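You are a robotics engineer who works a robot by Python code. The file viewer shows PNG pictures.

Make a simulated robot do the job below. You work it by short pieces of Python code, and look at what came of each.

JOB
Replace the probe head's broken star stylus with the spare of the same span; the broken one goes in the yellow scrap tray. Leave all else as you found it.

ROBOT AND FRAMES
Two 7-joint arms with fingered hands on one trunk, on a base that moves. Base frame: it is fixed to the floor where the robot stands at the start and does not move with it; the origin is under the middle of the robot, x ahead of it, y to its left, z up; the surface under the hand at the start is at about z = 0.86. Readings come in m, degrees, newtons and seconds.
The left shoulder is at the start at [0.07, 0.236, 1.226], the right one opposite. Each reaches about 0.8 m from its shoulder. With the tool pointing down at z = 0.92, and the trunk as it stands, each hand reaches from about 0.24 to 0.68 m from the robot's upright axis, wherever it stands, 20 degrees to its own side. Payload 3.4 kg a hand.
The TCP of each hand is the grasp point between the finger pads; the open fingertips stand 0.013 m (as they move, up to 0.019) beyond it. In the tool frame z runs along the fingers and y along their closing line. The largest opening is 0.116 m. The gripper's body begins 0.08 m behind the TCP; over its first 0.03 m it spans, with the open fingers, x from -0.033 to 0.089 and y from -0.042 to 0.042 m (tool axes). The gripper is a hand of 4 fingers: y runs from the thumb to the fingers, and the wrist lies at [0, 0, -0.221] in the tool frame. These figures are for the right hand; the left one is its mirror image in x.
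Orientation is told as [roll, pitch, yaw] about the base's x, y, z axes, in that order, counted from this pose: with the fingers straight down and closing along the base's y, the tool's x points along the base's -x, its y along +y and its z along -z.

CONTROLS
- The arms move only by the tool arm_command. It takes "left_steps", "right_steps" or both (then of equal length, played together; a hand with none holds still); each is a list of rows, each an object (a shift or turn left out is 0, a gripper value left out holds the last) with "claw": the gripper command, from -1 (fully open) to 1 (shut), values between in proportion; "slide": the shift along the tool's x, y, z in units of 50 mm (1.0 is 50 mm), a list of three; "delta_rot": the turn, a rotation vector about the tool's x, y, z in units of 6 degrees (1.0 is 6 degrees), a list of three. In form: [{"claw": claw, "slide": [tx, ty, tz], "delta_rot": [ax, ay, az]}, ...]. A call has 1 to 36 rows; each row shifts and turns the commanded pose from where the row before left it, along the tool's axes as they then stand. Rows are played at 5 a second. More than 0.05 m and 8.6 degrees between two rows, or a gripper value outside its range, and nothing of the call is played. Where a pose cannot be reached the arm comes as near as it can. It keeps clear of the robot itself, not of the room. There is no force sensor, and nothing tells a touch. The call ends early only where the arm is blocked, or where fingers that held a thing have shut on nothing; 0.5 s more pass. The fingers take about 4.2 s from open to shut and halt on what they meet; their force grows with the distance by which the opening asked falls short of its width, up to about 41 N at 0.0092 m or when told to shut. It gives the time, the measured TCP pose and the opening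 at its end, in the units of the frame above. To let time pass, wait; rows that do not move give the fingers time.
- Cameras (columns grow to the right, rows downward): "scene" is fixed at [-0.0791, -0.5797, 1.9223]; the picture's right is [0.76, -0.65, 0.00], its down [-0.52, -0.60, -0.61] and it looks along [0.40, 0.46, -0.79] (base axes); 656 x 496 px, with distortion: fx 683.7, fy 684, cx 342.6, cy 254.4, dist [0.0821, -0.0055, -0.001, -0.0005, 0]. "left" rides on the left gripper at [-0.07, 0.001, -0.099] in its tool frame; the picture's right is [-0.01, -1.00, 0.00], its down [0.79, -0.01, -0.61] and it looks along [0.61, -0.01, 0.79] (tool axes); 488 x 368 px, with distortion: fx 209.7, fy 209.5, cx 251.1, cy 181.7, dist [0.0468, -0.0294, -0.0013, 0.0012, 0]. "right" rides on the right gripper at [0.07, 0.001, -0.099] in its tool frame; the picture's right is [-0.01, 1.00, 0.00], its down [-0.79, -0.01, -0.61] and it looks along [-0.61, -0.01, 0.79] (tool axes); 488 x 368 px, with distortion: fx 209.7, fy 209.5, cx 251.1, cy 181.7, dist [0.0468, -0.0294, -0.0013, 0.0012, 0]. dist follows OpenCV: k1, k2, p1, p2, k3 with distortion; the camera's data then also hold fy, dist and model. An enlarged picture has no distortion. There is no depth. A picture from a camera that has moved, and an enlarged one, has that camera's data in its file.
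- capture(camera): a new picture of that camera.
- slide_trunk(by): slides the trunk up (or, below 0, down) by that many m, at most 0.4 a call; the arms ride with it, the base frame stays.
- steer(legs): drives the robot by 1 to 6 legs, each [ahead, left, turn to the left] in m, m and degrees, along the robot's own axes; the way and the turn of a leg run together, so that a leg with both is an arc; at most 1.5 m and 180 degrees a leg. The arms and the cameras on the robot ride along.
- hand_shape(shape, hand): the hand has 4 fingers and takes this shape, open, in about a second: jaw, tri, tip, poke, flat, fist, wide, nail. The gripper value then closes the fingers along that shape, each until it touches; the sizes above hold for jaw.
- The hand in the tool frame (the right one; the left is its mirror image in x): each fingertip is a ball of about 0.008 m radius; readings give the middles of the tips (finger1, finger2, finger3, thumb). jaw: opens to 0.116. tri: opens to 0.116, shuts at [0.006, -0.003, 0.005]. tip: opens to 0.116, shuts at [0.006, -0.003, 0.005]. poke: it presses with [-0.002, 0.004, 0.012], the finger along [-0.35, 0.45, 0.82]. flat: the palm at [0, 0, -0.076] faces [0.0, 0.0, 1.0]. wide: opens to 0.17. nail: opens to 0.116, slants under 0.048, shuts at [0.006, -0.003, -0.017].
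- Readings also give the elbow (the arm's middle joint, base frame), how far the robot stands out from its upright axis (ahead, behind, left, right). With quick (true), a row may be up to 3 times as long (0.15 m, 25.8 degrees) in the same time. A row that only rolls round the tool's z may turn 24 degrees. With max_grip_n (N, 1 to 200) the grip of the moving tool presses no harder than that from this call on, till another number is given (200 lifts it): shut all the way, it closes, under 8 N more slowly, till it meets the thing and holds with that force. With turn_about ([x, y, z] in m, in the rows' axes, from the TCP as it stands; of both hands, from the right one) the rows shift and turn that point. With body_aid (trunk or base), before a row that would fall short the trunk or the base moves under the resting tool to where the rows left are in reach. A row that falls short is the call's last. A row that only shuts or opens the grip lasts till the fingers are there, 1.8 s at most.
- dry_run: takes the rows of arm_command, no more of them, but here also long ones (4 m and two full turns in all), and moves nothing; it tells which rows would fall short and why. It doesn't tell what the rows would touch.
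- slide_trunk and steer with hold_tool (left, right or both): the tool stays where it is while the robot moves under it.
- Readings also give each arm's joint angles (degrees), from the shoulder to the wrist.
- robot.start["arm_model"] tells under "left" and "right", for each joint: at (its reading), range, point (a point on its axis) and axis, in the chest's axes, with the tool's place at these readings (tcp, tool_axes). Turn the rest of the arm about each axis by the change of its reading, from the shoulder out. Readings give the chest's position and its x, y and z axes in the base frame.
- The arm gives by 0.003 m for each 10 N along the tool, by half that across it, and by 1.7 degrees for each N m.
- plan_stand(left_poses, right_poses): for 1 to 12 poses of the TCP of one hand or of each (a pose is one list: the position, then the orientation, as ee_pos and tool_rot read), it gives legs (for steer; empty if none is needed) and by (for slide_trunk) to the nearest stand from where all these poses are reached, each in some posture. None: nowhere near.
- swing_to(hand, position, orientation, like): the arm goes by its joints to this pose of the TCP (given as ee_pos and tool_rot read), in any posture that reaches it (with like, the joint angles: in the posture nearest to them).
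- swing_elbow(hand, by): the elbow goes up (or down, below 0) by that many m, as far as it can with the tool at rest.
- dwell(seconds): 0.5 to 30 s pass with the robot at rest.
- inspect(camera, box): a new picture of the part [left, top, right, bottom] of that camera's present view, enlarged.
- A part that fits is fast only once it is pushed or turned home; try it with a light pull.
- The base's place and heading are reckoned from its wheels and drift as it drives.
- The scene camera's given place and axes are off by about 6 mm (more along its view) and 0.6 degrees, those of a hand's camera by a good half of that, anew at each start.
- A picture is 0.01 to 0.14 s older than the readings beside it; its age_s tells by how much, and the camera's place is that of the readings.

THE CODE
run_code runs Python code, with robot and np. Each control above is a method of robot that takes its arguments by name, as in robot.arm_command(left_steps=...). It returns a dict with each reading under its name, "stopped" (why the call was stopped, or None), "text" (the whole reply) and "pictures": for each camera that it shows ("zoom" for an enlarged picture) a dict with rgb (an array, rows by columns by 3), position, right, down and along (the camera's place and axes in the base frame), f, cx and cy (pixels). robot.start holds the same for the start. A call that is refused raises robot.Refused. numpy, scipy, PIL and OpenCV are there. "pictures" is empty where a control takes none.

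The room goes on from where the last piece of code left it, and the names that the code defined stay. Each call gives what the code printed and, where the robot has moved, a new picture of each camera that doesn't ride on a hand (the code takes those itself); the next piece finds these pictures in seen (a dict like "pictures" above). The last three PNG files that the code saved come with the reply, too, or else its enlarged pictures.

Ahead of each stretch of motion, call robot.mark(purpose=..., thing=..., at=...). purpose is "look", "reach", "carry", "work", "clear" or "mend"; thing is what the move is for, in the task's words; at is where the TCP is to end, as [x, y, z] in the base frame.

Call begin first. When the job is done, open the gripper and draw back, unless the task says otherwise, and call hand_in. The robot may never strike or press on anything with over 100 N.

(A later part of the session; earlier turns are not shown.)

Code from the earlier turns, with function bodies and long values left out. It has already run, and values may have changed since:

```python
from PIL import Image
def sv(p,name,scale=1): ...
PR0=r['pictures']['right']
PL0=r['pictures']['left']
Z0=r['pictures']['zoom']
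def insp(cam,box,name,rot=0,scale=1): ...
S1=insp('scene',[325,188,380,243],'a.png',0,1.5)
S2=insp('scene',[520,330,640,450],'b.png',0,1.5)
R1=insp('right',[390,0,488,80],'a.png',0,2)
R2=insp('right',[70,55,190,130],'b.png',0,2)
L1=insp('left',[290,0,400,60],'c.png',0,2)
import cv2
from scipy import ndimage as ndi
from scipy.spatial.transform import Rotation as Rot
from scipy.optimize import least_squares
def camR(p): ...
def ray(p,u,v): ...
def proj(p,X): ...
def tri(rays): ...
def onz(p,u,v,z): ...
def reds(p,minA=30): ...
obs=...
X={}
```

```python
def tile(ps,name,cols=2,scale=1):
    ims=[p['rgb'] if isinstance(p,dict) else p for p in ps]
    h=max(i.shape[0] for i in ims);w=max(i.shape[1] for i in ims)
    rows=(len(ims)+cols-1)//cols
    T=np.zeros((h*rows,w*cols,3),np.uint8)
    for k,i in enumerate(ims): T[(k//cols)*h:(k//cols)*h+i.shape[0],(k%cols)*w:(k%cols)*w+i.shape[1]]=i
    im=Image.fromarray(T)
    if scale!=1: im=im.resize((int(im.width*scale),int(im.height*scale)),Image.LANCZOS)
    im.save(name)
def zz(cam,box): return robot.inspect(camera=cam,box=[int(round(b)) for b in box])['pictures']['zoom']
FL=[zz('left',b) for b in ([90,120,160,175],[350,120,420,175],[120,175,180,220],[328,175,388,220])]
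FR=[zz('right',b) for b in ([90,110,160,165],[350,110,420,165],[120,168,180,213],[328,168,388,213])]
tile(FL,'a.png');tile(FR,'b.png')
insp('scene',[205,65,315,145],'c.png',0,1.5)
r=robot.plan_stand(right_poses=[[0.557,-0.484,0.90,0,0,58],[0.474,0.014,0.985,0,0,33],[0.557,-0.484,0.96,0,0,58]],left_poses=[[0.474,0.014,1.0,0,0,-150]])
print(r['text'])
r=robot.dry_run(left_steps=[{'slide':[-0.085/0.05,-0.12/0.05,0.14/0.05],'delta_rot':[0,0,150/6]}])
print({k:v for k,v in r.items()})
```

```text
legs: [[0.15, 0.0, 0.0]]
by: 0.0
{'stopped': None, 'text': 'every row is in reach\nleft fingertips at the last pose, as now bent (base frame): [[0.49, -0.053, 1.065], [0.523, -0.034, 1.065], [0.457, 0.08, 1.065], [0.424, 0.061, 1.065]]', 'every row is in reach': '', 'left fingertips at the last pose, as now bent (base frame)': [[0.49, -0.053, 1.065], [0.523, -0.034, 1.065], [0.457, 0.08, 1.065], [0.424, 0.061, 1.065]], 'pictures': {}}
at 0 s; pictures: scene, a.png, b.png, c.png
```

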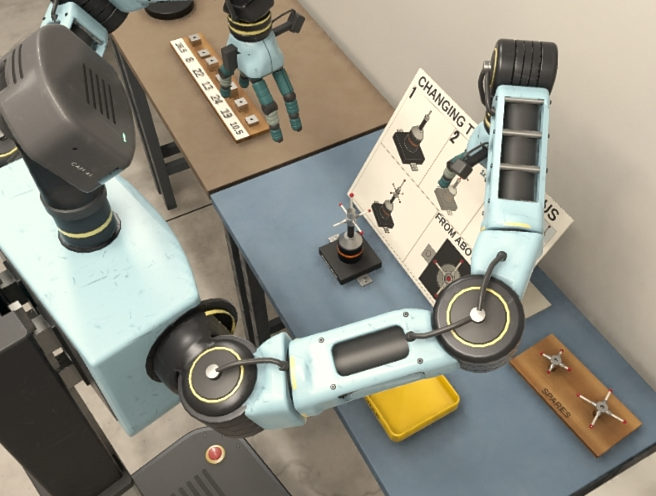

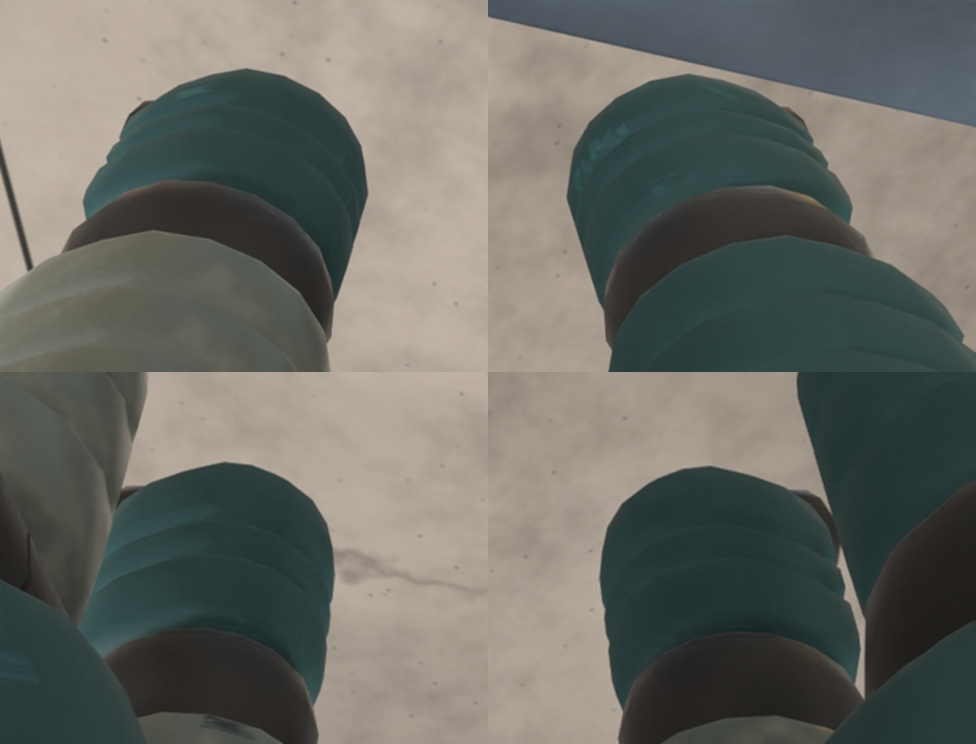

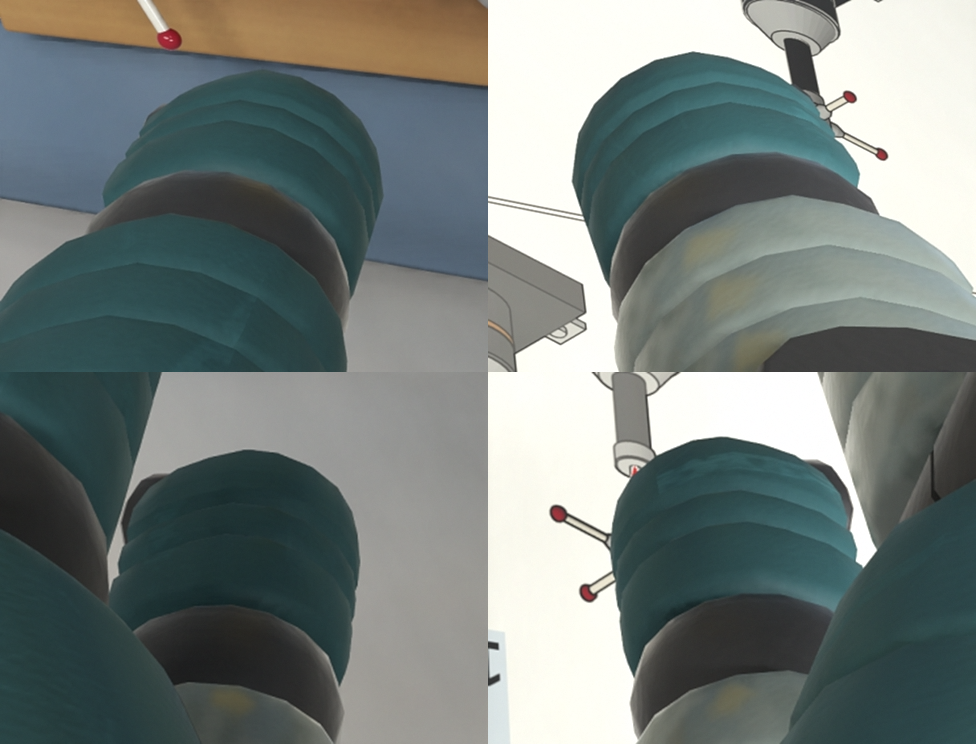

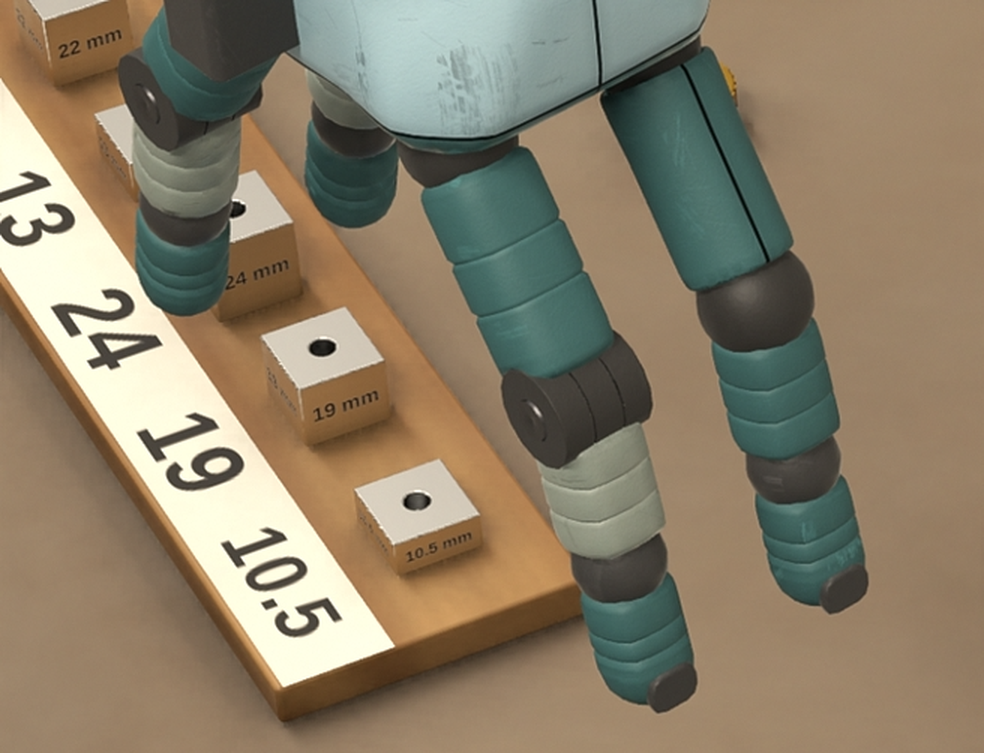

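```python
R0=np.diag([-1.,1,-1])
def Rt(rpy): return Rot.from_euler('xyz',rpy,degrees=True).as_matrix()@R0
def rpy(R): return Rot.from_matrix(R@R0.T).as_euler('xyz',degrees=True)
ST=dict(robot.start)
def pose(h,s=None):
    s=s or ST; return np.array(s[h+'_ee_pos'],float),Rt(s[h+'_tool_rot'])
def row(p0,Ra,p1,Rb,claw=None):
    d={'slide':[float(x) for x in Ra.T@(np.array(p1)-p0)/0.05],'delta_rot':[float(x) for x in np.degrees(Rot.from_matrix(Ra.T@Rb).as_rotvec())/6]}
    if claw is not None: d['claw']=float(claw)
    return d
def dry(h,poses):
    p,R=pose(h);rows=[]
    for q in poses:
        p1,R1_=np.array(q[:3],float),Rt(q[3:]); rows.append(row(p,R,p1,R1_)); p,R=p1,R1_
    try: return robot.dry_run(**{h+'_steps':rows})['text']
    except robot.Refused as e: return 'REFUSED '+str(e)
for yaw in (58,-32,-122,148):
    print(yaw,dry('right',[[0.557,-0.484,0.96,0,0,yaw],[0.557,-0.484,0.90,0,0,yaw]]))
    print(robot.plan_stand(right_poses=[[0.557,-0.484,0.90,0,0,yaw]])['text'])
for yaw in (33,-57,-147,123):
    print(yaw,dry('right',[[0.474,0.014,1.06,0,0,yaw],[0.474,0.014,0.985,0,0,yaw]]))
    print(robot.plan_stand(right_poses=[[0.474,0.014,0.985,0,0,yaw]])['text'])
print(dry('left',[[0.474,0.014,1.08,0,0,-150],[0.474,0.014,1.0,0,0,-150],[0.474,0.014,1.0,0,0,-50],[0.474,0.014,1.0,0,0,50],[0.474,0.014,1.0,0,0,150],[0.474,0.014,1.0,0,0,170],[0.474,0.014,1.0,0,0,190]]))
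AM=robot.start['arm_model']
def fk(h,q,s=None):
    s=s or ST; m=AM[h]; T=np.eye(4); pts=[]
    for i in range(7):
        a=np.array(m['axis'][i]);a=a/np.linalg.norm(a);pt=np.array(m['point'][i])
        pts.append(T[:3,:3]@pt+T[:3,3])
        Rr=Rot.from_rotvec(a*np.radians(q[i]-m['at'][i])).as_matrix()
        Ti=np.eye(4);Ti[:3,:3]=Rr;Ti[:3,3]=pt-Rr@pt;T=T@Ti
    C=np.array(s['chest axes']).T;c=np.array(s['chest position'])
    p=T[:3,:3]@np.array(m['tcp'])+T[:3,3];R=T[:3,:3]@np.array(m['tool_axes']).T
    return c+C@p,C@R,[c+C@x for x in pts]
for h in ('left','right'): print(fk(h,ST[h+'_joint angles']))
```

```text
58 every row is in reach
right fingertips at the last pose, as now bent (base frame): [[0.489, -0.465, 0.896], [0.509, -0.432, 0.896], [0.621, -0.502, 0.896], [0.601, -0.534, 0.896]]
legs: [[0.075, -0.075, 0.0]]
by: 0.0
-32 every row is in reach
right fingertips at the last pose, as now bent (base frame): [[0.573, -0.417, 0.896], [0.606, -0.437, 0.896], [0.536, -0.549, 0.896], [0.504, -0.529, 0.896]]
legs: [[0.075, -0.075, 0.0]]
by: 0.0
-122 right hand would fall short: row 1, 2 (row 1: joint 3, 7 at its end (1 is at the shoulder); short by 0.147 m and 52.0 degrees; another posture of the arm reaches the last pose; with body_aid the robot looks for a place from which the rows are in reach)
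right fingertips at the last pose, as now bent (base frame): [[0.621, -0.502, 0.896], [0.601, -0.534, 0.896], [0.489, -0.465, 0.896], [0.509, -0.432, 0.896]]
legs: [[0.075, -0.075, 0.0]]
by: 0.0
148 every row is in reach
right fingertips at the last pose, as now bent (base frame): [[0.536, -0.549, 0.896], [0.504, -0.529, 0.896], [0.573, -0.417, 0.896], [0.606, -0.437, 0.896]]
legs: [[0.075, -0.075, 0.0]]
by: 0.0
33 every row is in reach
right fingertips at the last pose, as now bent (base frame): [[0.42, 0.06, 0.981], [0.452, 0.08, 0.981], [0.523, -0.03, 0.981], [0.492, -0.051, 0.981]]
legs: [[0.0, 0.075, 0.0]]
by: 0.0
-57 right hand would fall short: row 1, 2 (row 1: joint 3, 7 at its end (1 is at the shoulder); short by 0.059 m and 13.0 degrees; another posture of the arm reaches the last pose; with body_aid the robot looks for a place from which the rows are in reach)
right fingertips at the last pose, as now bent (base frame): [[0.517, 0.067, 0.981], [0.537, 0.035, 0.981], [0.427, -0.037, 0.981], [0.406, -0.005, 0.981]]
legs: [[0.0, 0.075, 0.0]]
by: 0.0
-147 right hand would fall short: row 1, 2 (row 1: joint 3, 7 at its end (1 is at the shoulder); short by 0.178 m and 96.0 degrees; another posture of the arm reaches the last pose; with body_aid the robot looks for a place from which the rows are in reach)
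right fingertips at the last pose, as now bent (base frame): [[0.523, -0.03, 0.981], [0.492, -0.051, 0.981], [0.42, 0.06, 0.981], [0.452, 0.08, 0.981]]
legs: [[0.0, 0.075, 0.0]]
by: 0.0
123 every row is in reach
right fingertips at the last pose, as now bent (base frame): [[0.427, -0.037, 0.981], [0.406, -0.005, 0.981], [0.517, 0.067, 0.981], [0.537, 0.035, 0.981]]
legs: [[0.0, 0.075, 0.0]]
by: 0.0
every row is in reach
left fingertips at the last pose, as now bent (base frame): [[0.466, -0.054, 0.995], [0.503, -0.048, 0.995], [0.48, 0.082, 0.995], [0.443, 0.076, 0.995]]
(array([0.386 , 0.1324, 1.2104]), array([[-1.    , -0.0005,  0.0028],
       [-0.0005,  1.    , -0.001 ],
       [-0.0028, -0.001 , -1.    ]]), [array([0.07  , 0.1686, 1.2259]), array([0.07  , 0.2355, 1.2258]), array([0.1279, 0.289 , 1.2488]), array([0.2773, 0.3927, 1.3151]), array([0.328 , 0.3175, 1.3601]), array([0.3854, 0.1326, 1.4318]), array([0.3856, 0.1326, 1.3768])])
(array([ 0.5221, -0.2187,  1.1914]), array([[-1.    , -0.0006,  0.0013],
       [-0.0006,  1.    ,  0.0004],
       [-0.0013,  0.0004, -1.    ]]), [array([ 0.07  , -0.1698,  1.2259]), array([ 0.07  , -0.2367,  1.2259]), array([ 0.1321, -0.287 ,  1.2441]), array([ 0.2924, -0.3824,  1.2962]), array([ 0.3778, -0.3452,  1.3362]), array([ 0.5219, -0.2189,  1.4128]), array([ 0.522 , -0.2189,  1.3578])])
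at 0 s; pictures: scene
```

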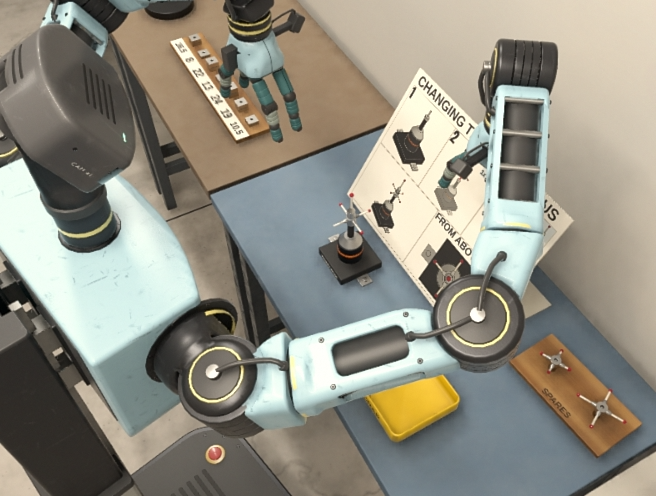

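```python
def tealmask(p):
    a=cv2.GaussianBlur(p['rgb'].astype(float),(0,0),1.0)
    return (a[...,1]-a[...,0]>6)&(a[...,1]>a[...,2]-9)&(a[...,0]<120)
def fit_tip(p,Xg,tipdir,dbg=None,half=70,r=0.008):
    m=ndi.binary_opening(ndi.binary_fill_holes(tealmask(p)),iterations=2)
    g=cv2.GaussianBlur(p['rgb'].astype(float),(0,0),0.8)
    o=np.array(p['position']);d=(Xg-o);D=np.linalg.norm(d);d/=D;al=np.arcsin(r/D)
    for it in range(4):
        e1=tipdir-d*(tipdir@d);e1/=np.linalg.norm(e1);e2=np.cross(d,e1)
        pts=[]
        for th in np.radians(np.linspace(-half,half,41)):
            e=np.cos(th)*e1+np.sin(th)*e2
            aa=np.linspace(0.3*al,1.7*al,400)
            uv=proj(p,o+np.outer(np.cos(aa),d)+np.outer(np.sin(aa),e))
            v=ndi.map_coordinates(m.astype(float),[uv[:,1],uv[:,0]],order=1)
            idx=np.where((v[:-1]>.5)&(v[1:]<=.5))[0]
            if len(idx)==0: continue
            i=idx[0]
            col=np.stack([ndi.map_coordinates(g[...,c],[uv[:,1],uv[:,0]],order=1) for c in range(3)],1)
            gr=np.linalg.norm(np.gradient(ndi.gaussian_filter1d(col,2,axis=0),axis=0),axis=1)
            lo,hi=max(i-12,0),min(i+12,399);i=lo+np.argmax(gr[lo:hi])
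            pts.append(uv[i])
        rs=np.array([ray(p,*q)[1] for q in pts])
        def f(x):
            dd=d+x[0]*e1+x[1]*e2;dd/=np.linalg.norm(dd);return np.arccos(rs@dd)-x[2]
        s=least_squares(f,[0,0,al],loss='soft_l1',f_scale=0.001)
        d=d+s.x[0]*e1+s.x[1]*e2;d/=np.linalg.norm(d);al=s.x[2]
    if dbg is not None:
        im=p['rgb'].copy()
        for q in pts: cv2.circle(im,(int(round(q[0])),int(round(q[1]))),2,(255,0,0),-1)
        q=proj(p,o+d)[0];cv2.circle(im,(int(q[0]),int(q[1])),3,(255,255,0),-1)
        q=proj(p,Xg)[0];cv2.circle(im,(int(q[0]),int(q[1])),3,(0,255,0),-1)
        dbg.append(im)
    return d,al,rs,D*np.sin(al),np.std(s.fun)*D
tipsL=np.array([[-.019,.066,.005],[-.019,-.066,.005],[.019,.066,.005],[.019,-.066,.005]])
tipsR=np.array([[.019,-.066,.005],[.019,.066,.005],[-.019,-.066,.005],[-.019,.066,.005]])
TIPOBS={}
for h,F,tp,nm in (('left',FL,tipsL,'a.png'),('right',FR,tipsR,'b.png')):
    p0,R=pose(h);dbg=[];TIPOBS[h]=[]
    for p,t in zip(F,tp):
        d,al,rs,rad,sd=fit_tip(p,p0+R@t,R[:,2],dbg)
        Xg=p0+R@t;D=np.linalg.norm(Xg-p['position'])
        print(h,t,'r',round(rad,5),'sd',round(sd,5),'off(tool)',R.T@(p['position']+d*D-Xg))
        TIPOBS[h].append((t,rs@R))
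    print(R.T@(F[0]['position']-p0), R.T@camR(F[0]))
    tile(dbg,nm)
```

```text
left [-0.019  0.066  0.005] r 0.00789 sd 7e-05 off(tool) [ 0.0019  0.0015 -0.0019]
left [-0.019 -0.066  0.005] r 0.00788 sd 6e-05 off(tool) [ 0.0016 -0.0005 -0.0012]
left [0.019 0.066 0.005] r 0.00803 sd 0.00011 off(tool) [ 0.0016  0.0014 -0.0023]
left [ 0.019 -0.066  0.005] r 0.00805 sd 0.00011 off(tool) [ 0.0014 -0.0007 -0.0017]
[-0.0712  0.0015 -0.0989] [[-0.0086  0.7944  0.6073]
 [-1.     -0.0069 -0.0052]
 [ 0.0001 -0.6073  0.7945]]
right [ 0.019 -0.066  0.005] r 0.00786 sd 0.0001 off(tool) [0.003  0.0009 0.002 ]
right [0.019 0.066 0.005] r 0.00775 sd 7e-05 off(tool) [0.0036 0.0013 0.0009]
right [-0.019 -0.066  0.005] r 0.00814 sd 9e-05 off(tool) [0.0026 0.0005 0.0025]
right [-0.019  0.066  0.005] r 0.00816 sd 0.0001 off(tool) [0.0034 0.002  0.0016]
[ 0.0711  0.0012 -0.099 ] [[-0.0093 -0.7947 -0.6069]
 [ 1.     -0.0066 -0.0066]
 [ 0.0013 -0.607   0.7947]]
at 0 s; pictures: a.png, b.png
```

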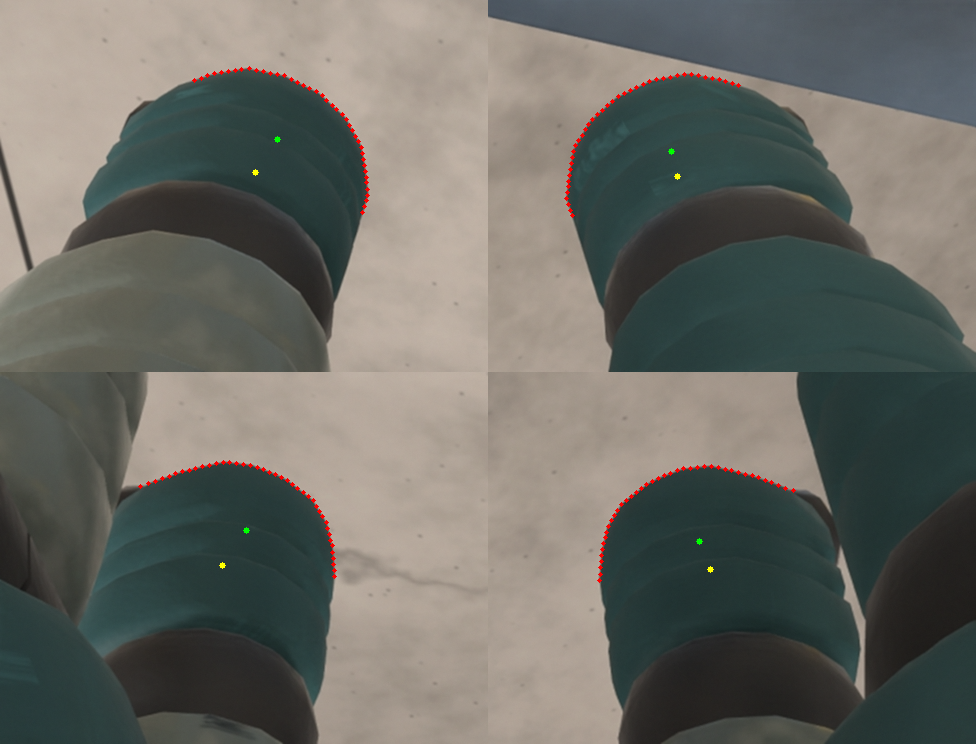

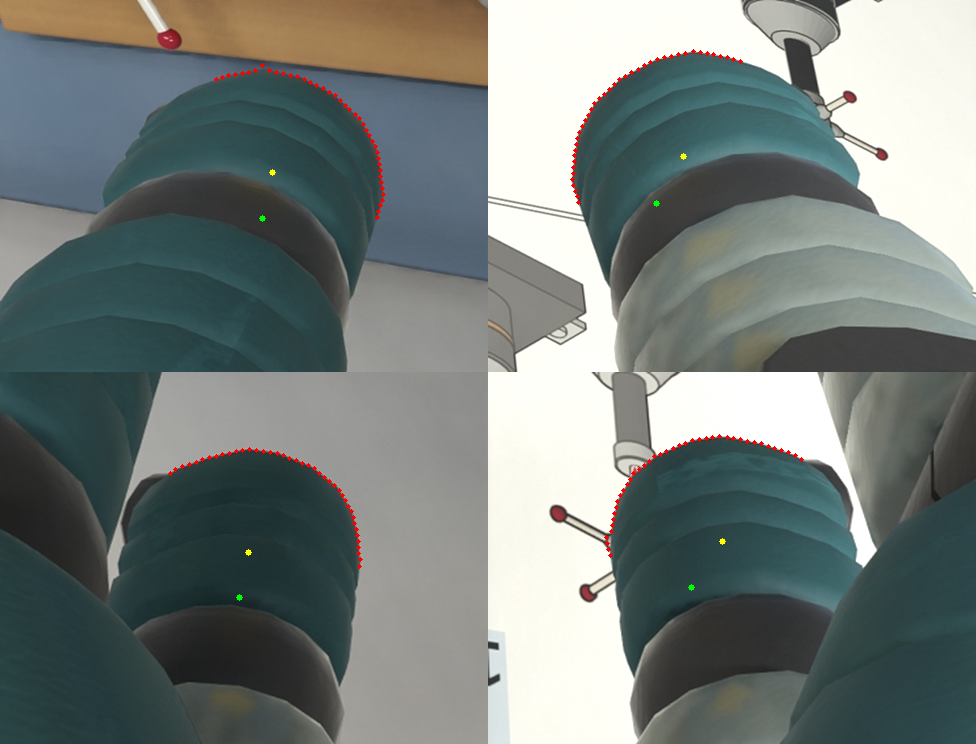

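```python
pL,RL=pose('left');pR,RR=pose('right')
# scene view of left fingertips
SC=seen['scene'];dbg=[];SCT=[]
for t in tipsL:
    Xg=pL+RL@t;u,v=proj(SC,Xg)[0]
    p=zz('scene',[u-25,v-20,u+25,v+20])
    im=p['rgb'].copy();q=proj(p,Xg)[0];cv2.circle(im,(int(q[0]),int(q[1])),int(p['f']*0.008/np.linalg.norm(Xg-p['position'])),(255,0,0),1);dbg.append(im);SCT.append((p,Xg))
# observation: (cam, stationid, picture, dir in nominal cam frame, target, sigma_m)
OBS=[]
def add(cam,sid,p,uv,target,sig=0.00015):
    OBS.append((cam,sid,np.array(p['position'],float),camR(p),camR(p).T@ray(p,*uv)[1],target,sig))
for h,F,tp in (('left',FL,tipsL),('right',FR,tipsR)):
    p0,R=pose(h)
    for p,t in zip(F,tp):
        d,al,rs,rad,sd=fit_tip(p,p0+R@t,R[:,2])
        OBS.append((h,None,np.array(p['position'],float),camR(p),camR(p).T@d,p0+R@t,0.0003))
camof={id(S1):'scene',id(S2):'scene',id(R1):'right',id(R2):'right',id(L1):'left'}
for k,o in obs.items():
    for p,u,v in o:
        c=camof[id(p)];add(c,None if c=='scene' else c+'0',p,(u,v),k)
def pts_from(g):
    P={}
    def star(c,r,a,names):
        for i,n in enumerate(names): P[n]=c+r*np.array([np.cos(a+i*np.pi/2),np.sin(a+i*np.pi/2),0])
    star(g[0:3],g[3],g[4],['xp','yp','xm','ym']);P['top']=np.array([g[0],g[1],g[5]])
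    star(g[6:9],g[9],g[10],['a1','a2','a3','a4'])
    star(np.array([g[11],g[12],g[8]]),g[13],g[14],['b1','b2','b3','b4'])
    return P
G0=np.array([0.474,0.014,0.982,0.038,np.radians(-12),1.044,0.556,-0.484,0.9,0.038,np.radians(13),0.568,-0.384,0.025,np.radians(13)])
CI={'scene':0,'left':1,'right':2}
FREE={}
def BA(verbose=True):
    global CAL,G,PT,SOFF
    sids=sorted({o[1] for o in OBS if o[1]});ns=len(sids);fn=sorted(FREE)
    def unpack(x): return x[:18].reshape(3,6),x[18:33],x[33:33+6*ns].reshape(ns,6),x[33+6*ns:].reshape(-1,3)
    def f(x):
        cal,g,so,fr=unpack(x);P=pts_from(g);P.update(dict(zip(fn,fr)));res=[]
        Rc=Rot.from_rotvec(cal[:,3:]).as_matrix();Rs=Rot.from_rotvec(so[:,3:]).as_matrix()
        for cam,sid,o,R,d,t,sig in OBS:
            c=cal[CI[cam]];o2=o+R@c[:3];R2_=R@Rc[CI[cam]]
            if sid: j=sids.index(sid);o2=o2+so[j,:3];R2_=Rs[j]@R2_
            Xt=P[t] if isinstance(t,str) else t
            res.append(np.cross(Xt-o2,R2_@d)/sig)
        res+= [cal[0,:3]/[0.005,0.005,0.01],cal[0,3:]/np.radians(0.5),cal[1:,:3].ravel()/0.003,cal[1:,3:].ravel()/np.radians(0.3),so[:,:3].ravel()/0.0004,so[:,3:].ravel()/np.radians(0.08)]
        return np.concatenate(res)
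    x0=np.concatenate([np.zeros(18),G0,np.zeros(6*ns)]+[FREE[k] for k in fn])
    s=least_squares(f,x0,x_scale=0.001)
    CAL,G,so,fr=unpack(s.x);PT=pts_from(G);PT.update(dict(zip(fn,fr)));SOFF=dict(zip(sids,so))
    sd=np.sqrt(np.diag(np.linalg.inv(s.jac.T@s.jac)))
    if verbose:
        print('cost',2*s.cost,len(OBS));print('cal mm',CAL[:,:3]*1000,'deg',np.degrees(CAL[:,3:]))
        print('G',G,np.degrees(G[[4,10,14]]));print('sd mm',sd[18:33]*1000)
        for k in fn: print(k,PT[k])
        for k in sids: print(k,SOFF[k][:3]*1000,np.degrees(SOFF[k][3:]))
    return s
def fix(p,cam,sid=None):
    c=CAL[CI[cam]];R=camR(p);q=dict(p);o=np.array(p['position'])+R@c[:3];R=R@Rot.from_rotvec(c[3:]).as_matrix()
    if sid in SOFF: o=o+SOFF[sid][:3];R=Rot.from_rotvec(SOFF[sid][3:]).as_matrix()@R
    q['position']=o;q['right'],q['down'],q['along']=R.T;return q
s=BA()
dbg=[]
for p,Xg in SCT:
    p=fix(p,'scene');im=p['rgb'].copy();q=proj(p,Xg)[0];cv2.circle(im,(int(q[0]),int(q[1])),int(p['f']*0.008/np.linalg.norm(Xg-p['position'])),(255,0,0),1);dbg.append(im)
tile(dbg,'a.png')
```

```text
cost 23.656219648690726 35
cal mm [[ 5.1737 -4.8521 11.4732]
 [ 0.5711 -2.4571  2.2428]
 [-1.636   3.4148  1.2237]] deg [[-0.2499  0.5512  0.0463]
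 [ 0.0127 -0.014   0.2042]
 [-0.0577  0.0472  0.0178]]
G [ 0.4773  0.0134  0.982   0.0382 -0.2097  1.0439  0.5651 -0.4901  0.8927  0.0383  0.2178  0.5781 -0.3907  0.0252  0.2192] [-12.0169  12.4802  12.5572]
sd mm [0.5398 0.5458 1.0064 0.1096 2.2421 0.8219 1.1646 1.4307 1.7068 0.1621 2.3718 1.0899 1.0823 0.1148 2.909 ]
left0 [ 0.0568  0.07   -0.1039] [ 0.012  -0.011   0.0021]
right0 [-0.1052 -0.0754  0.0993] [-0.005   0.0047  0.0113]
at 0 s; pictures: a.png
```

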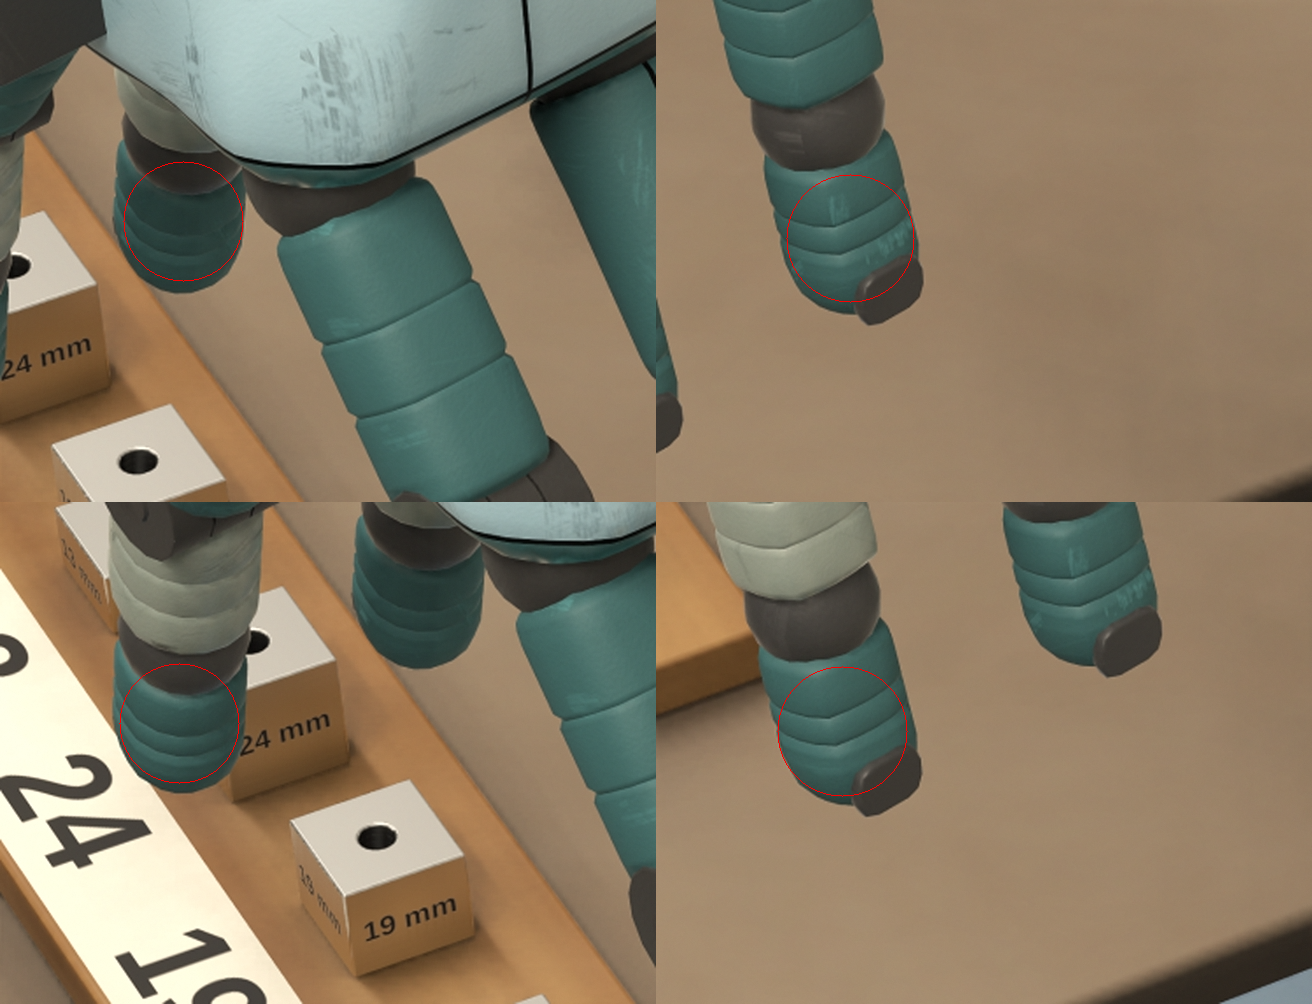

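```python
for (p,Xg),uv in zip(SCT,[(180,231),(194,249),(181,229),(190,238)]): add('scene',None,p,uv,Xg,0.0008)
s=BA()
PC=G[:2].copy()
def overlay(p,circles,scale=2):
    im=np.array(Image.fromarray(p['rgb']).resize((p['rgb'].shape[1]*scale,p['rgb'].shape[0]*scale),Image.LANCZOS))
    th=np.linspace(0,2*np.pi,60)
    for c in circles:
        ctr,r=np.array(c[0]),c[1];col=c[2] if len(c)>2 else (0,255,0);Rm=c[3] if len(c)>3 else np.eye(3)
        uv=(proj(p,ctr+r*np.stack([np.cos(th),np.sin(th),0*th],1)@Rm.T)+.5)*scale-.5
        cv2.polylines(im,[np.round(uv*16).astype(np.int32)],True,col,1,cv2.LINE_AA,4)
    return im
zc=G[2]
cs=[([*PC,zc+0.005],0.009),([*PC,zc-0.005],0.009),([*PC,zc+0.005],0.0075,(255,0,0)),([*PC,zc+0.021],0.0075,(255,0,0)),([*PC,zc+0.030],0.002,(0,0,255)),([*PC,zc-0.013],0.008,(0,0,255))]
Image.fromarray(overlay(fix(S1,'scene'),cs)).save('a.png')
Image.fromarray(overlay(fix(R1,'right','right0'),cs)).save('b.png')
Sf=fix(seen['scene'],'scene');Rf=fix(PR0,'right');Lf=fix(PL0,'left')
print('board BL',tri([ray(Sf,348,194),ray(Rf,440,97)]))
print('board TR',tri([ray(Sf,574,220),ray(Rf,184,223)]))
print('board BR',onz(Rf,222.5,48,0.862),'BL',onz(Sf,348,194,0.862))
zt=tri([ray(Sf,574,220),ray(Rf,184,223)])[0][2];print('TL',onz(Sf,419,68,zt))
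print('tray',[onz(Lf,u/2,v/2,0.882) for u,v in ((797,222),(885,78),(930,257))],[onz(Sf,u,v,0.882) for u,v in ((395,437),(462,401))])
print('base corner',tri([ray(fix(Z0,'scene'),269,419),ray(fix(R1,'right'),237,46),ray(fix(L1,'left'),229,257)]))
```

```text
cost 25.847505175911934 39
cal mm [[ 4.7178 -6.3509 10.1176]
 [ 0.6079 -2.4072  2.207 ]
 [-1.6181  3.4279  1.1686]] deg [[-0.304   0.5645  0.1253]
 [ 0.0365 -0.0306  0.1963]
 [-0.0582  0.0423  0.0467]]
G [ 0.4775  0.0136  0.9822  0.0382 -0.2103  1.0442  0.5651 -0.4905  0.892   0.0383  0.2169  0.5783 -0.3908  0.0252  0.2182] [-12.0517  12.4261  12.5023]
sd mm [0.4522 0.4229 0.85   0.0957 2.1199 0.6913 1.1007 1.2391 1.3922 0.127  2.1347 1.0241 0.9804 0.0935 2.7119]
left0 [ 0.1113  0.1243 -0.0681] [ 0.0199 -0.0151  0.0006]
right0 [-0.0951 -0.0125  0.2159] [ 0.0079 -0.0019  0.0032]
board BL (array([0.5819, 0.1369, 0.8707]), [0.0003639097186729794, 0.0003639097186727101])
board TR (array([ 0.6477, -0.2998,  1.1228]), [0.0003198505629006398, 0.00031985056290059706])
board BR [ 0.4984 -0.2686  0.862 ] BL [0.5876 0.1433 0.862 ]
TL [0.7323 0.1142 1.1228]
tray [array([ 0.3165, -0.1611,  0.882 ]), array([ 0.4369, -0.1835,  0.882 ]), array([ 0.2803, -0.3167,  0.882 ])] [array([ 0.2856, -0.3078,  0.882 ]), array([ 0.411 , -0.3357,  0.882 ])]
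base corner (array([ 0.4298, -0.0036,  0.9144]), [0.03622492787098756, 0.038327647185206086, 0.0034385182053014228])
at 0 s; pictures: a.png, b.png
```

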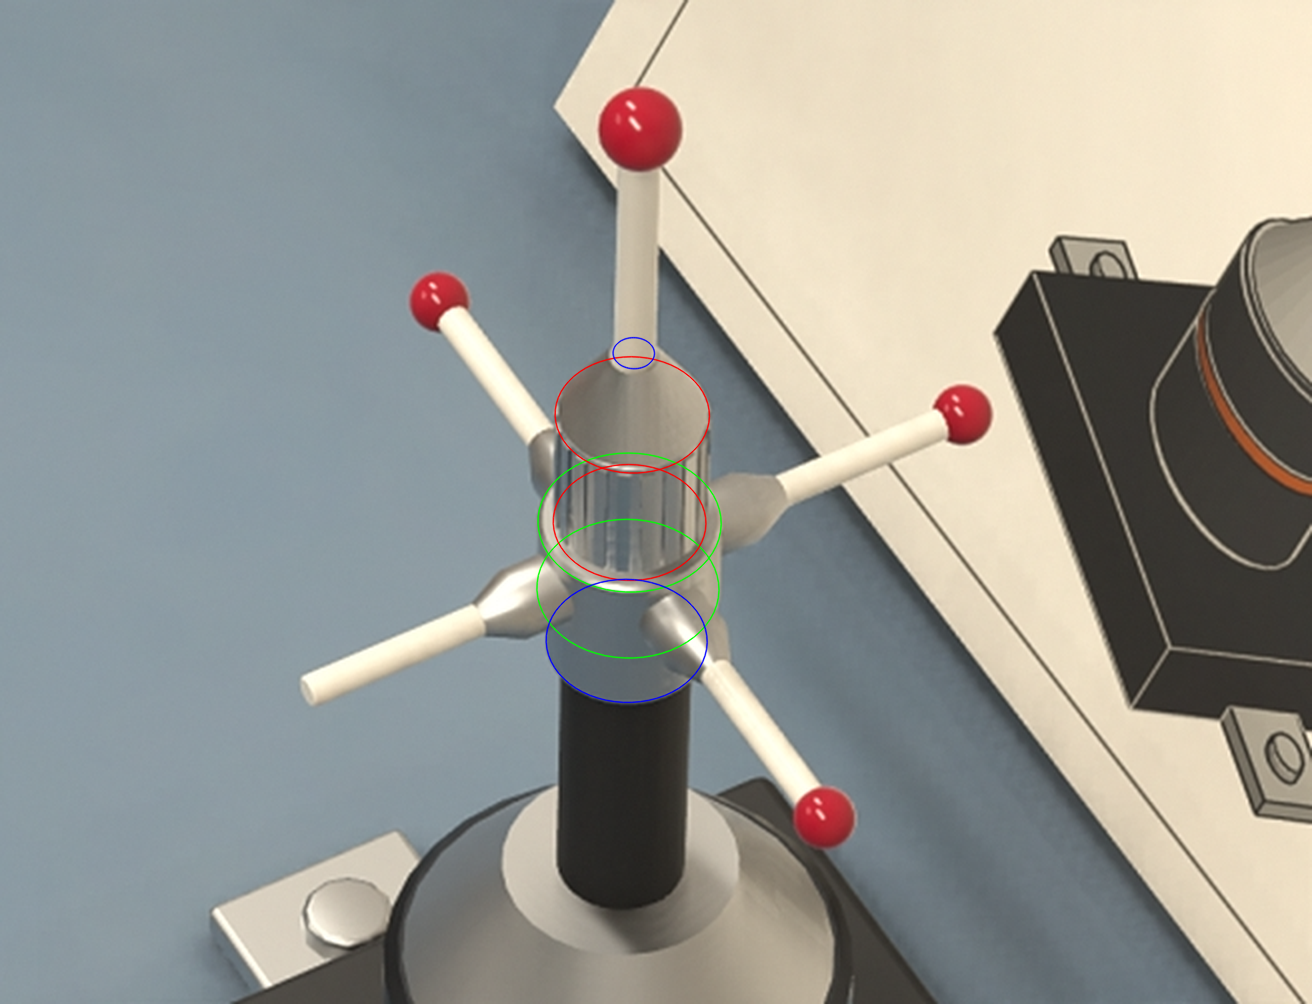

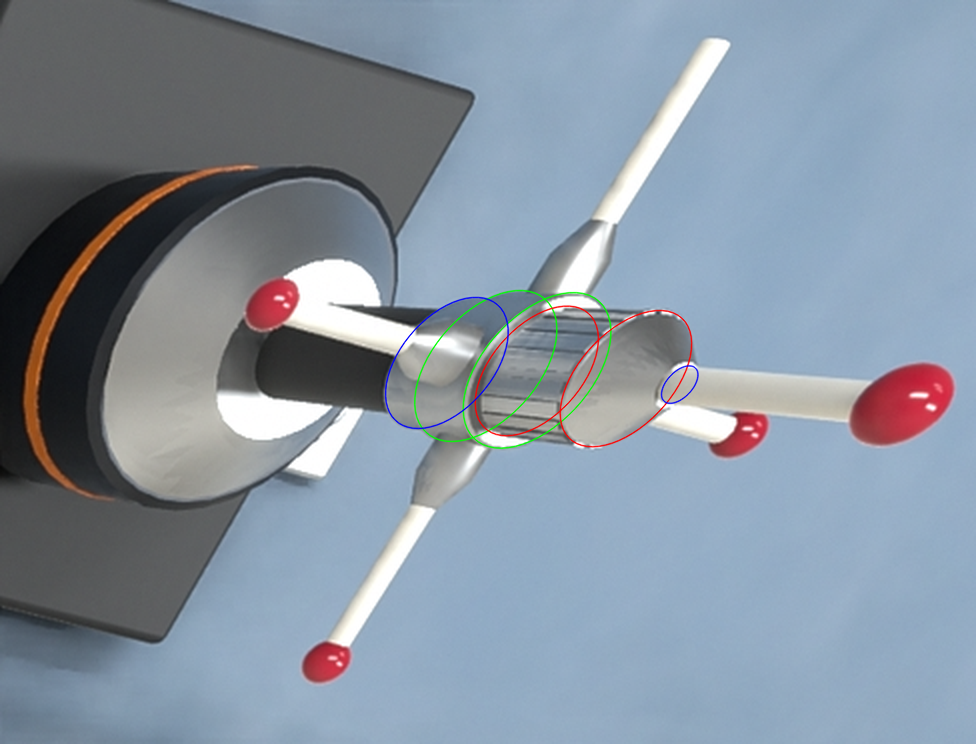

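```python
CMD={h:[pose(h)[0],Rt([0,0,0])] for h in ('left','right')}
CLAW={'left':-1.,'right':-1.}
YAW={'left':0.,'right':0.}
LOG=[]
def upd(r):
    for k,v in r.items():
        if k not in('pictures',): ST[k]=v
def show(h):
    p,R=pose(h)
    print('t',ST['t'],'stopped',ST['stopped'],h,'pos',p,'rot',ST[h+'_tool_rot'],'open',ST[h+'_opening'])
    print('  cmd',CMD[h][0],rpy(CMD[h][1]),'err mm',(p-CMD[h][0])*1000)
    print('  tips',ST[h+'_fingertips']);print('  q',ST[h+'_joint angles'],'chest',ST['chest position'])
def mkrows(h,traj):
    p,R=CMD[h];rows=[]
    for q,Rq,c in traj:
        rows.append(row(p,R,q,Rq,c));p,R=np.array(q,float),Rq
    return rows,p,R
def play(quiet=False,**kw):
    args={};ends={}
    for h in ('left','right'):
        if h in kw:
            tr=kw.pop(h);rows,p,R=mkrows(h,tr);args[h+'_steps']=rows;ends[h]=(p,R,[c for _,_,c in tr if c is not None])
    r=robot.arm_command(**args,**kw);upd(r)
    for h,(p,R,cl) in ends.items():
        CMD[h]=[p,R]
        if cl: CLAW[h]=cl[-1]
        LOG.append((h,p.copy(),R.copy(),dict(ST)))
        if not quiet or r['stopped']: show(h)
    if r['stopped']: print(r['text'])
    return r
def ease(n,a=0.25):
    t=(np.arange(n)+.5)/n;v=np.minimum(1,np.minimum(t,1-t)/a);return np.cumsum(v)/v.sum()
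def bez(P,s):
    P=[np.array(p,float) for p in P]
    while len(P)>1: P=[a*(1-s)+b*s for a,b in zip(P[:-1],P[1:])]
    return P[0]
OFFL=np.array([-0.006,-0.003,0.005])
def tcp_for(pt,R,off): return np.array(pt)-R@off
Y0=-150
tgt=tcp_for([*PC,1.07],Rt([0,0,Y0]),OFFL)
robot.mark(purpose='reach',thing='centre stylus that clamps the broken star',at=[float(x) for x in tcp_for([*PC,0.9985],Rt([0,0,Y0]),OFFL)])
r=robot.hand_shape(shape='tri',hand='left');upd(r);show('left')
p0=CMD['left'][0]
tr=[(bez([p0,[tgt[0],tgt[1],1.16],tgt],s),Rt([0,0,Y0*s]),-1+1.1*s) for s in ease(23,0.2)]
r=play(left=tr);YAW['left']=Y0
print(r['text'])
P1=robot.capture(camera='left')['pictures']['left'];sv(P1,'a.png',2)
```

```text
t 0.9 stopped None left pos [0.3895 0.1331 1.21  ] rot [0.0, 0.1, 0.1] open 0.1161
  cmd [0.3895 0.1334 1.2104] [0. 0. 0.] err mm [ 0.  -0.3 -0.4]
  tips [[-0.0189, 0.0655, 0.0049], [0.0189, 0.0665, 0.0059], [0.0193, -0.0663, 0.0045], [-0.0193, -0.0666, 0.0053]]
  q [111.5, 40.7, -76.7, 106.9, -65.1, 110.2, -17.2] chest [0.0037, -0.0008, 1.2258]
t 6.5 stopped None left pos [0.4842 0.0127 1.0751] rot [0.0, -0.2, -149.6] open 0.0523
  cmd [0.4842 0.014  1.075 ] [   0.    0. -150.] err mm [ 0.0068 -1.3342  0.1   ]
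  tips [[-0.0192, 0.0335, 0.0036], [0.0187, 0.0343, 0.0039], [0.0188, -0.0339, 0.0035], [-0.0193, -0.0337, 0.0041]]
  q [91.3, 14.9, -78.9, 82.7, -90.2, 101.3, -171.8] chest [0.0042, -0.0016, 1.2264]
t: 6.5
left_ee_pos: [0.4842, 0.0127, 1.0751]
left_tool_rot: [0.0, -0.2, -149.6]
left_opening: 0.0523
left_shape: tri
left_fingertips: [[-0.0192, 0.0335, 0.0036], [0.0187, 0.0343, 0.0039], [0.0188, -0.0339, 0.0035], [-0.0193, -0.0337, 0.0041]]
left_joint angles: [91.3, 14.9, -78.9, 82.7, -90.2, 101.3, -171.8]
left_elbow: [0.3416, 0.2809, 1.2398]
right_ee_pos: [0.5268, -0.2192, 1.1891]
right_tool_rot: [0.1, 0.0, 0.0]
right_opening: 0.1159
right_shape: jaw
right_fingertips: [[0.0195, 0.0657, 0.005], [-0.0187, 0.0654, 0.0046], [-0.0196, -0.0656, 0.0057], [0.0184, -0.0652, 0.0046]]
right_joint angles: [106.5, 37.9, -80.6, 76.4, -81.4, 111.8, 131.3]
right_elbow: [0.2905, -0.3835, 1.296]
left joints allow a turn about the tool's z of: [0.0, -340.0]
trunk travel left (down, up): [-0.733, 0.207]
robot x, y, heading: [0.0023, 0.0013, -0.3]
stands out: [0.576, 0.263, 0.345, 0.452]
chest position: [0.0042, -0.0016, 1.2264]
chest axes: [[1.0, 0.0, -0.0034], [0.0, 1.0, 0.0007], [0.0034, -0.0007, 1.0]]
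at 7 s; pictures: scene, a.png
```

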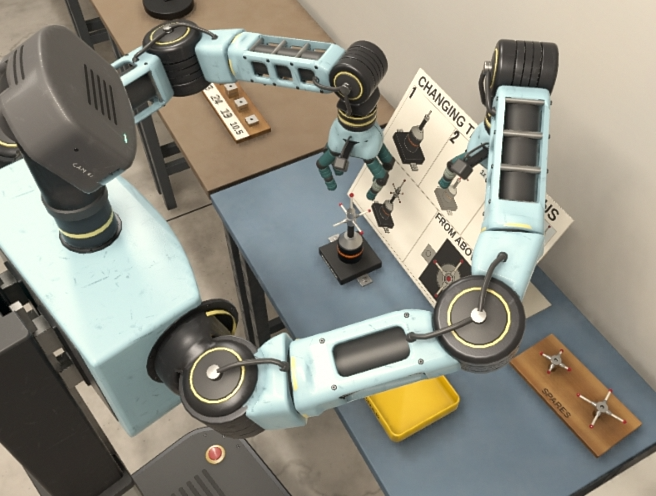

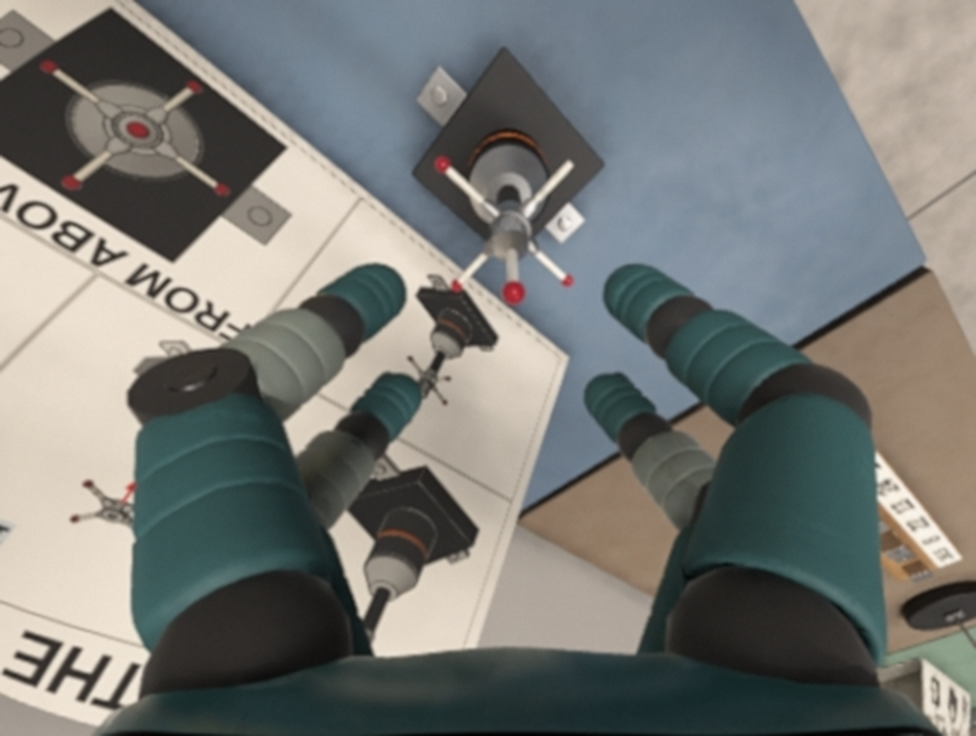

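```python
def fit_ball(p,Xg,r,pf=None,dbg=None):
    # p nominal picture, pf corrected picture (for the guess); returns pixel centre, radius in m
    pf=pf or p
    a=cv2.GaussianBlur(p['rgb'].astype(float),(0,0),0.6)
    uv0=proj(pf,Xg)[0];D=np.linalg.norm(Xg-pf['position']);al=np.arcsin(r/D)
    rr=[q for q in reds(p) if np.hypot(q[0]-uv0[0],q[1]-uv0[1])<max(2.5*al*p['f'],10)]
    if not rr: return None
    q=max(rr,key=lambda q:q[2]);o,d=ray(p,q[0],q[1])
    for it in range(3):
        e1=np.cross(d,[0.3,0.5,0.1]);e1/=np.linalg.norm(e1);e2=np.cross(d,e1);pts=[]
        for th in np.linspace(0,2*np.pi,72,endpoint=False):
            e=np.cos(th)*e1+np.sin(th)*e2;aa=np.linspace(0.6*al,1.4*al,81)
            uv=proj(p,o+np.outer(np.cos(aa),d)+np.outer(np.sin(aa),e))
            if uv.min()<0 or uv[:,0].max()>a.shape[1]-1 or uv[:,1].max()>a.shape[0]-1: continue
            col=np.stack([ndi.map_coordinates(a[...,c],[uv[:,1],uv[:,0]],order=1) for c in range(3)],1)
            ci,co=col[:8].mean(0),col[-12:].mean(0)
            if not(ci[0]>1.6*ci[1]) or (co[0]>1.9*co[1] and co[2]>0.75*co[1]): continue
            w=(col-ci)@(co-ci)/((co-ci)@(co-ci));i=np.where((w[:-1]<.5)&(w[1:]>=.5))[0]
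            if len(i)==0: continue
            i=i[0];t=(.5-w[i])/(w[i+1]-w[i]);pts.append(uv[i]*(1-t)+uv[i+1]*t)
        if len(pts)<20: return None
        rs=np.array([ray(p,*q)[1] for q in pts])
        def f(x):
            dd=d+x[0]*e1+x[1]*e2;dd/=np.linalg.norm(dd);return np.arccos(np.clip(rs@dd,-1,1))-x[2]
        s=least_squares(f,[0,0,al],loss='cauchy',f_scale=0.025*al,x_scale=al)
        d=d+s.x[0]*e1+s.x[1]*e2;d/=np.linalg.norm(d)
    inl=int((np.abs(s.fun)<0.05*al).sum())
    uv=proj(p,o+d)[0]
    if dbg is not None:
        for q in pts: cv2.circle(dbg,(int(round(q[0])),int(round(q[1]))),0,(0,255,0),-1)
        cv2.circle(dbg,(int(round(uv[0])),int(round(uv[1]))),1,(255,255,0),-1)
    return uv,D*np.sin(s.x[2]),inl
def zoom_on(cam,Xs,margin=8,full=None,minw=50):
    full=full or robot.capture(camera=cam)['pictures'][cam]
    uv=proj(fix(full,cam),np.array(Xs));H,W=full['rgb'].shape[:2]
    lo,hi=uv.min(0)-margin,uv.max(0)+margin;c=(lo+hi)/2;hw=np.maximum((hi-lo)/2,[minw/2,minw*0.375])
    return zz(cam,[max(0,c[0]-hw[0]),max(0,c[1]-hw[1]),min(W,c[0]+hw[0]),min(H,c[1]+hw[1])])
def observe(cam,sid,names,p=None,addit=True):
    p=p or zoom_on(cam,[PT[n] for n in names],10);pf=fix(p,cam);im=p['rgb'].copy()
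    for n in names:
        b=fit_ball(p,PT[n],0.004 if n=='top' else 0.003,pf,im)
        if b is None: print(n,'not seen');continue
        o,d=ray(pf,*b[0]);e=o+d*((PT[n]-o)@d)-PT[n]
        print(cam,n,b[0],'r',round(b[1]*1000,2),'inl',b[2],'off mm',e*1000)
        if addit and b[2]>=30: add(cam,sid,p,b[0],n,0.0001)
    return p,im
OBS=[o for o in OBS if not isinstance(o[5],str)]
ims=[]
for cam,sid,p,ns in (('scene',None,S1,['top','xp','yp','ym']),('scene',None,S2,['a1','a2','a3','a4','b1','b2','b3','b4']),('right','right0',R1,['top','xp','ym']),('right','right0',R2,['a1','a2','a3','a4','b1','b2','b3','b4']),('left','left0',L1,['top','yp','ym'])):
    ims.append(observe(cam,sid,ns,p)[1])
L2,im=observe('left','left1',['top','xp','yp','ym']);ims.append(im)
tile(ims,'a.png',3)
s=BA()
p0,R=pose('left');print(R.T@(L2['position']-p0), R.T@camR(L2))
```

```text
scene top [319.634   64.2551] r 3.94 inl 67 off mm [ 0.0371 -0.0895 -0.037 ]
scene xp [480.5611 206.9587] r 2.96 inl 58 off mm [-0.06   -0.0505 -0.0687]
scene yp [219.0748 150.5412] r 2.9 inl 55 off mm [-0.0542  0.0095 -0.0257]
scene ym [411.5921 408.3155] r 2.88 inl 70 off mm [-0.0039  0.003  -0.0005]
scene a1 [453.8752 252.4331] r 2.88 inl 53 off mm [-0.3101  0.0325 -0.1996]
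scene a2 [321.9322 271.3699] r 2.79 inl 66 off mm [-0.1991 -0.0725 -0.1298]
scene a3 [373.4131 400.8484] r 2.81 inl 72 off mm [-0.0386  0.0086 -0.0218]
scene a4 [508.9237 380.6979] r 2.83 inl 58 off mm [-0.1703  0.1442 -0.0999]
scene b1 [255.2751  88.364 ] r 2.88 inl 52 off mm [-0.2911 -0.0877 -0.2064]
scene b2 [171.1881  99.6281] r 2.77 inl 56 off mm [-0.1495 -0.0614 -0.1058]
scene b3 [200.7799 177.431 ] r 2.86 inl 67 off mm [-0.0287 -0.034  -0.0233]
scene b4 [286.0659 165.727 ] r 2.74 inl 59 off mm [-0.2411  0.0146 -0.1508]
right top [450.0365 201.8898] r 3.89 inl 64 off mm [ 0.1341 -0.2629 -0.2387]
right xp [162.6436 330.3597] r 2.88 inl 56 off mm [ 0.0135 -0.1831 -0.1313]
right ym [135.5517 152.5001] r 2.99 inl 64 off mm [ 0.3479 -0.1027 -0.0531]
right a1 [177.6452 278.3661] r 2.84 inl 57 off mm [-0.1847  0.2209 -0.2125]
right a2 [202.1518 175.2055] r 2.8 inl 65 off mm [ 0.0349  0.1684 -0.0903]
right a3 [ 66.2148 102.7108] r 2.8 inl 60 off mm [ 0.2739  0.2914 -0.1571]
right a4 [ 50.2614 215.7255] r 2.81 inl 52 off mm [ 0.053   0.3124 -0.2269]
right b1 [383.9642 277.3908] r 2.78 inl 56 off mm [-0.1309  0.07   -0.0765]
right b2 [409.2418 210.8844] r 2.76 inl 72 off mm [-0.0177 -0.0457  0.0118]
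right b3 [329.8076 166.1532] r 2.78 inl 72 off mm [ 0.1111  0.151  -0.0408]
right b4 [307.4626 236.499 ] r 2.78 inl 55 off mm [-0.0768  0.2546 -0.1495]
left top [402.585   44.4216] r 3.85 inl 72 off mm [-0.2142 -0.2486  0.1018]
left yp [152.2543  19.952 ] r 2.99 inl 46 off mm [-0.1061 -0.0721  0.0107]
left ym [418.2155 102.3474] r 2.85 inl 57 off mm [-0.1736 -0.1514  0.0697]
left top [274.0132 341.1053] r 3.82 inl 54 off mm [0.4529 2.811  1.0201]
left xp [146.4485 325.103 ] r 2.97 inl 51 off mm [0.8532 2.9545 0.8751]
left yp [393.9285 315.0066] r 2.86 inl 56 off mm [0.6016 2.6196 1.2353]
left ym [115.8177  58.97  ] r 3.04 inl 59 off mm [1.082  3.051  0.2653]
cost 56.29333596289952 42
cal mm [[ 3.7895 -4.8297 11.8415]
 [-0.0594 -2.4822  2.1709]
 [-1.3964  3.4963  1.1167]] deg [[-0.1828  0.597   0.0839]
 [ 0.0685  0.1274  0.1691]
 [-0.0479 -0.0036  0.0689]]
G [ 0.478   0.0147  0.9824  0.0381 -0.2087  1.0442  0.5652 -0.4889  0.8928  0.0381  0.2175  0.5783 -0.3895  0.0251  0.2175] [-11.9555  12.4616  12.4604]
sd mm [0.3187 0.2893 0.6054 0.0818 1.7069 0.5048 0.9088 0.9816 1.1165 0.0978 1.6662 0.8331 0.777  0.0705 2.0081]
left0 [ 0.1909  0.4349 -0.436 ] [0.0809 0.0076 0.0169]
left1 [-0.1707 -1.2473 -0.1723] [-0.1054  0.07   -0.0761]
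right0 [0.1065 0.542  0.4529] [ 0.0632 -0.0273  0.0234]
[-0.0688 -0.0015 -0.0987] [[-0.0077  0.7941  0.6077]
 [-1.     -0.0061 -0.0047]
 [-0.     -0.6077  0.7942]]
at 7 s; pictures: a.png
```

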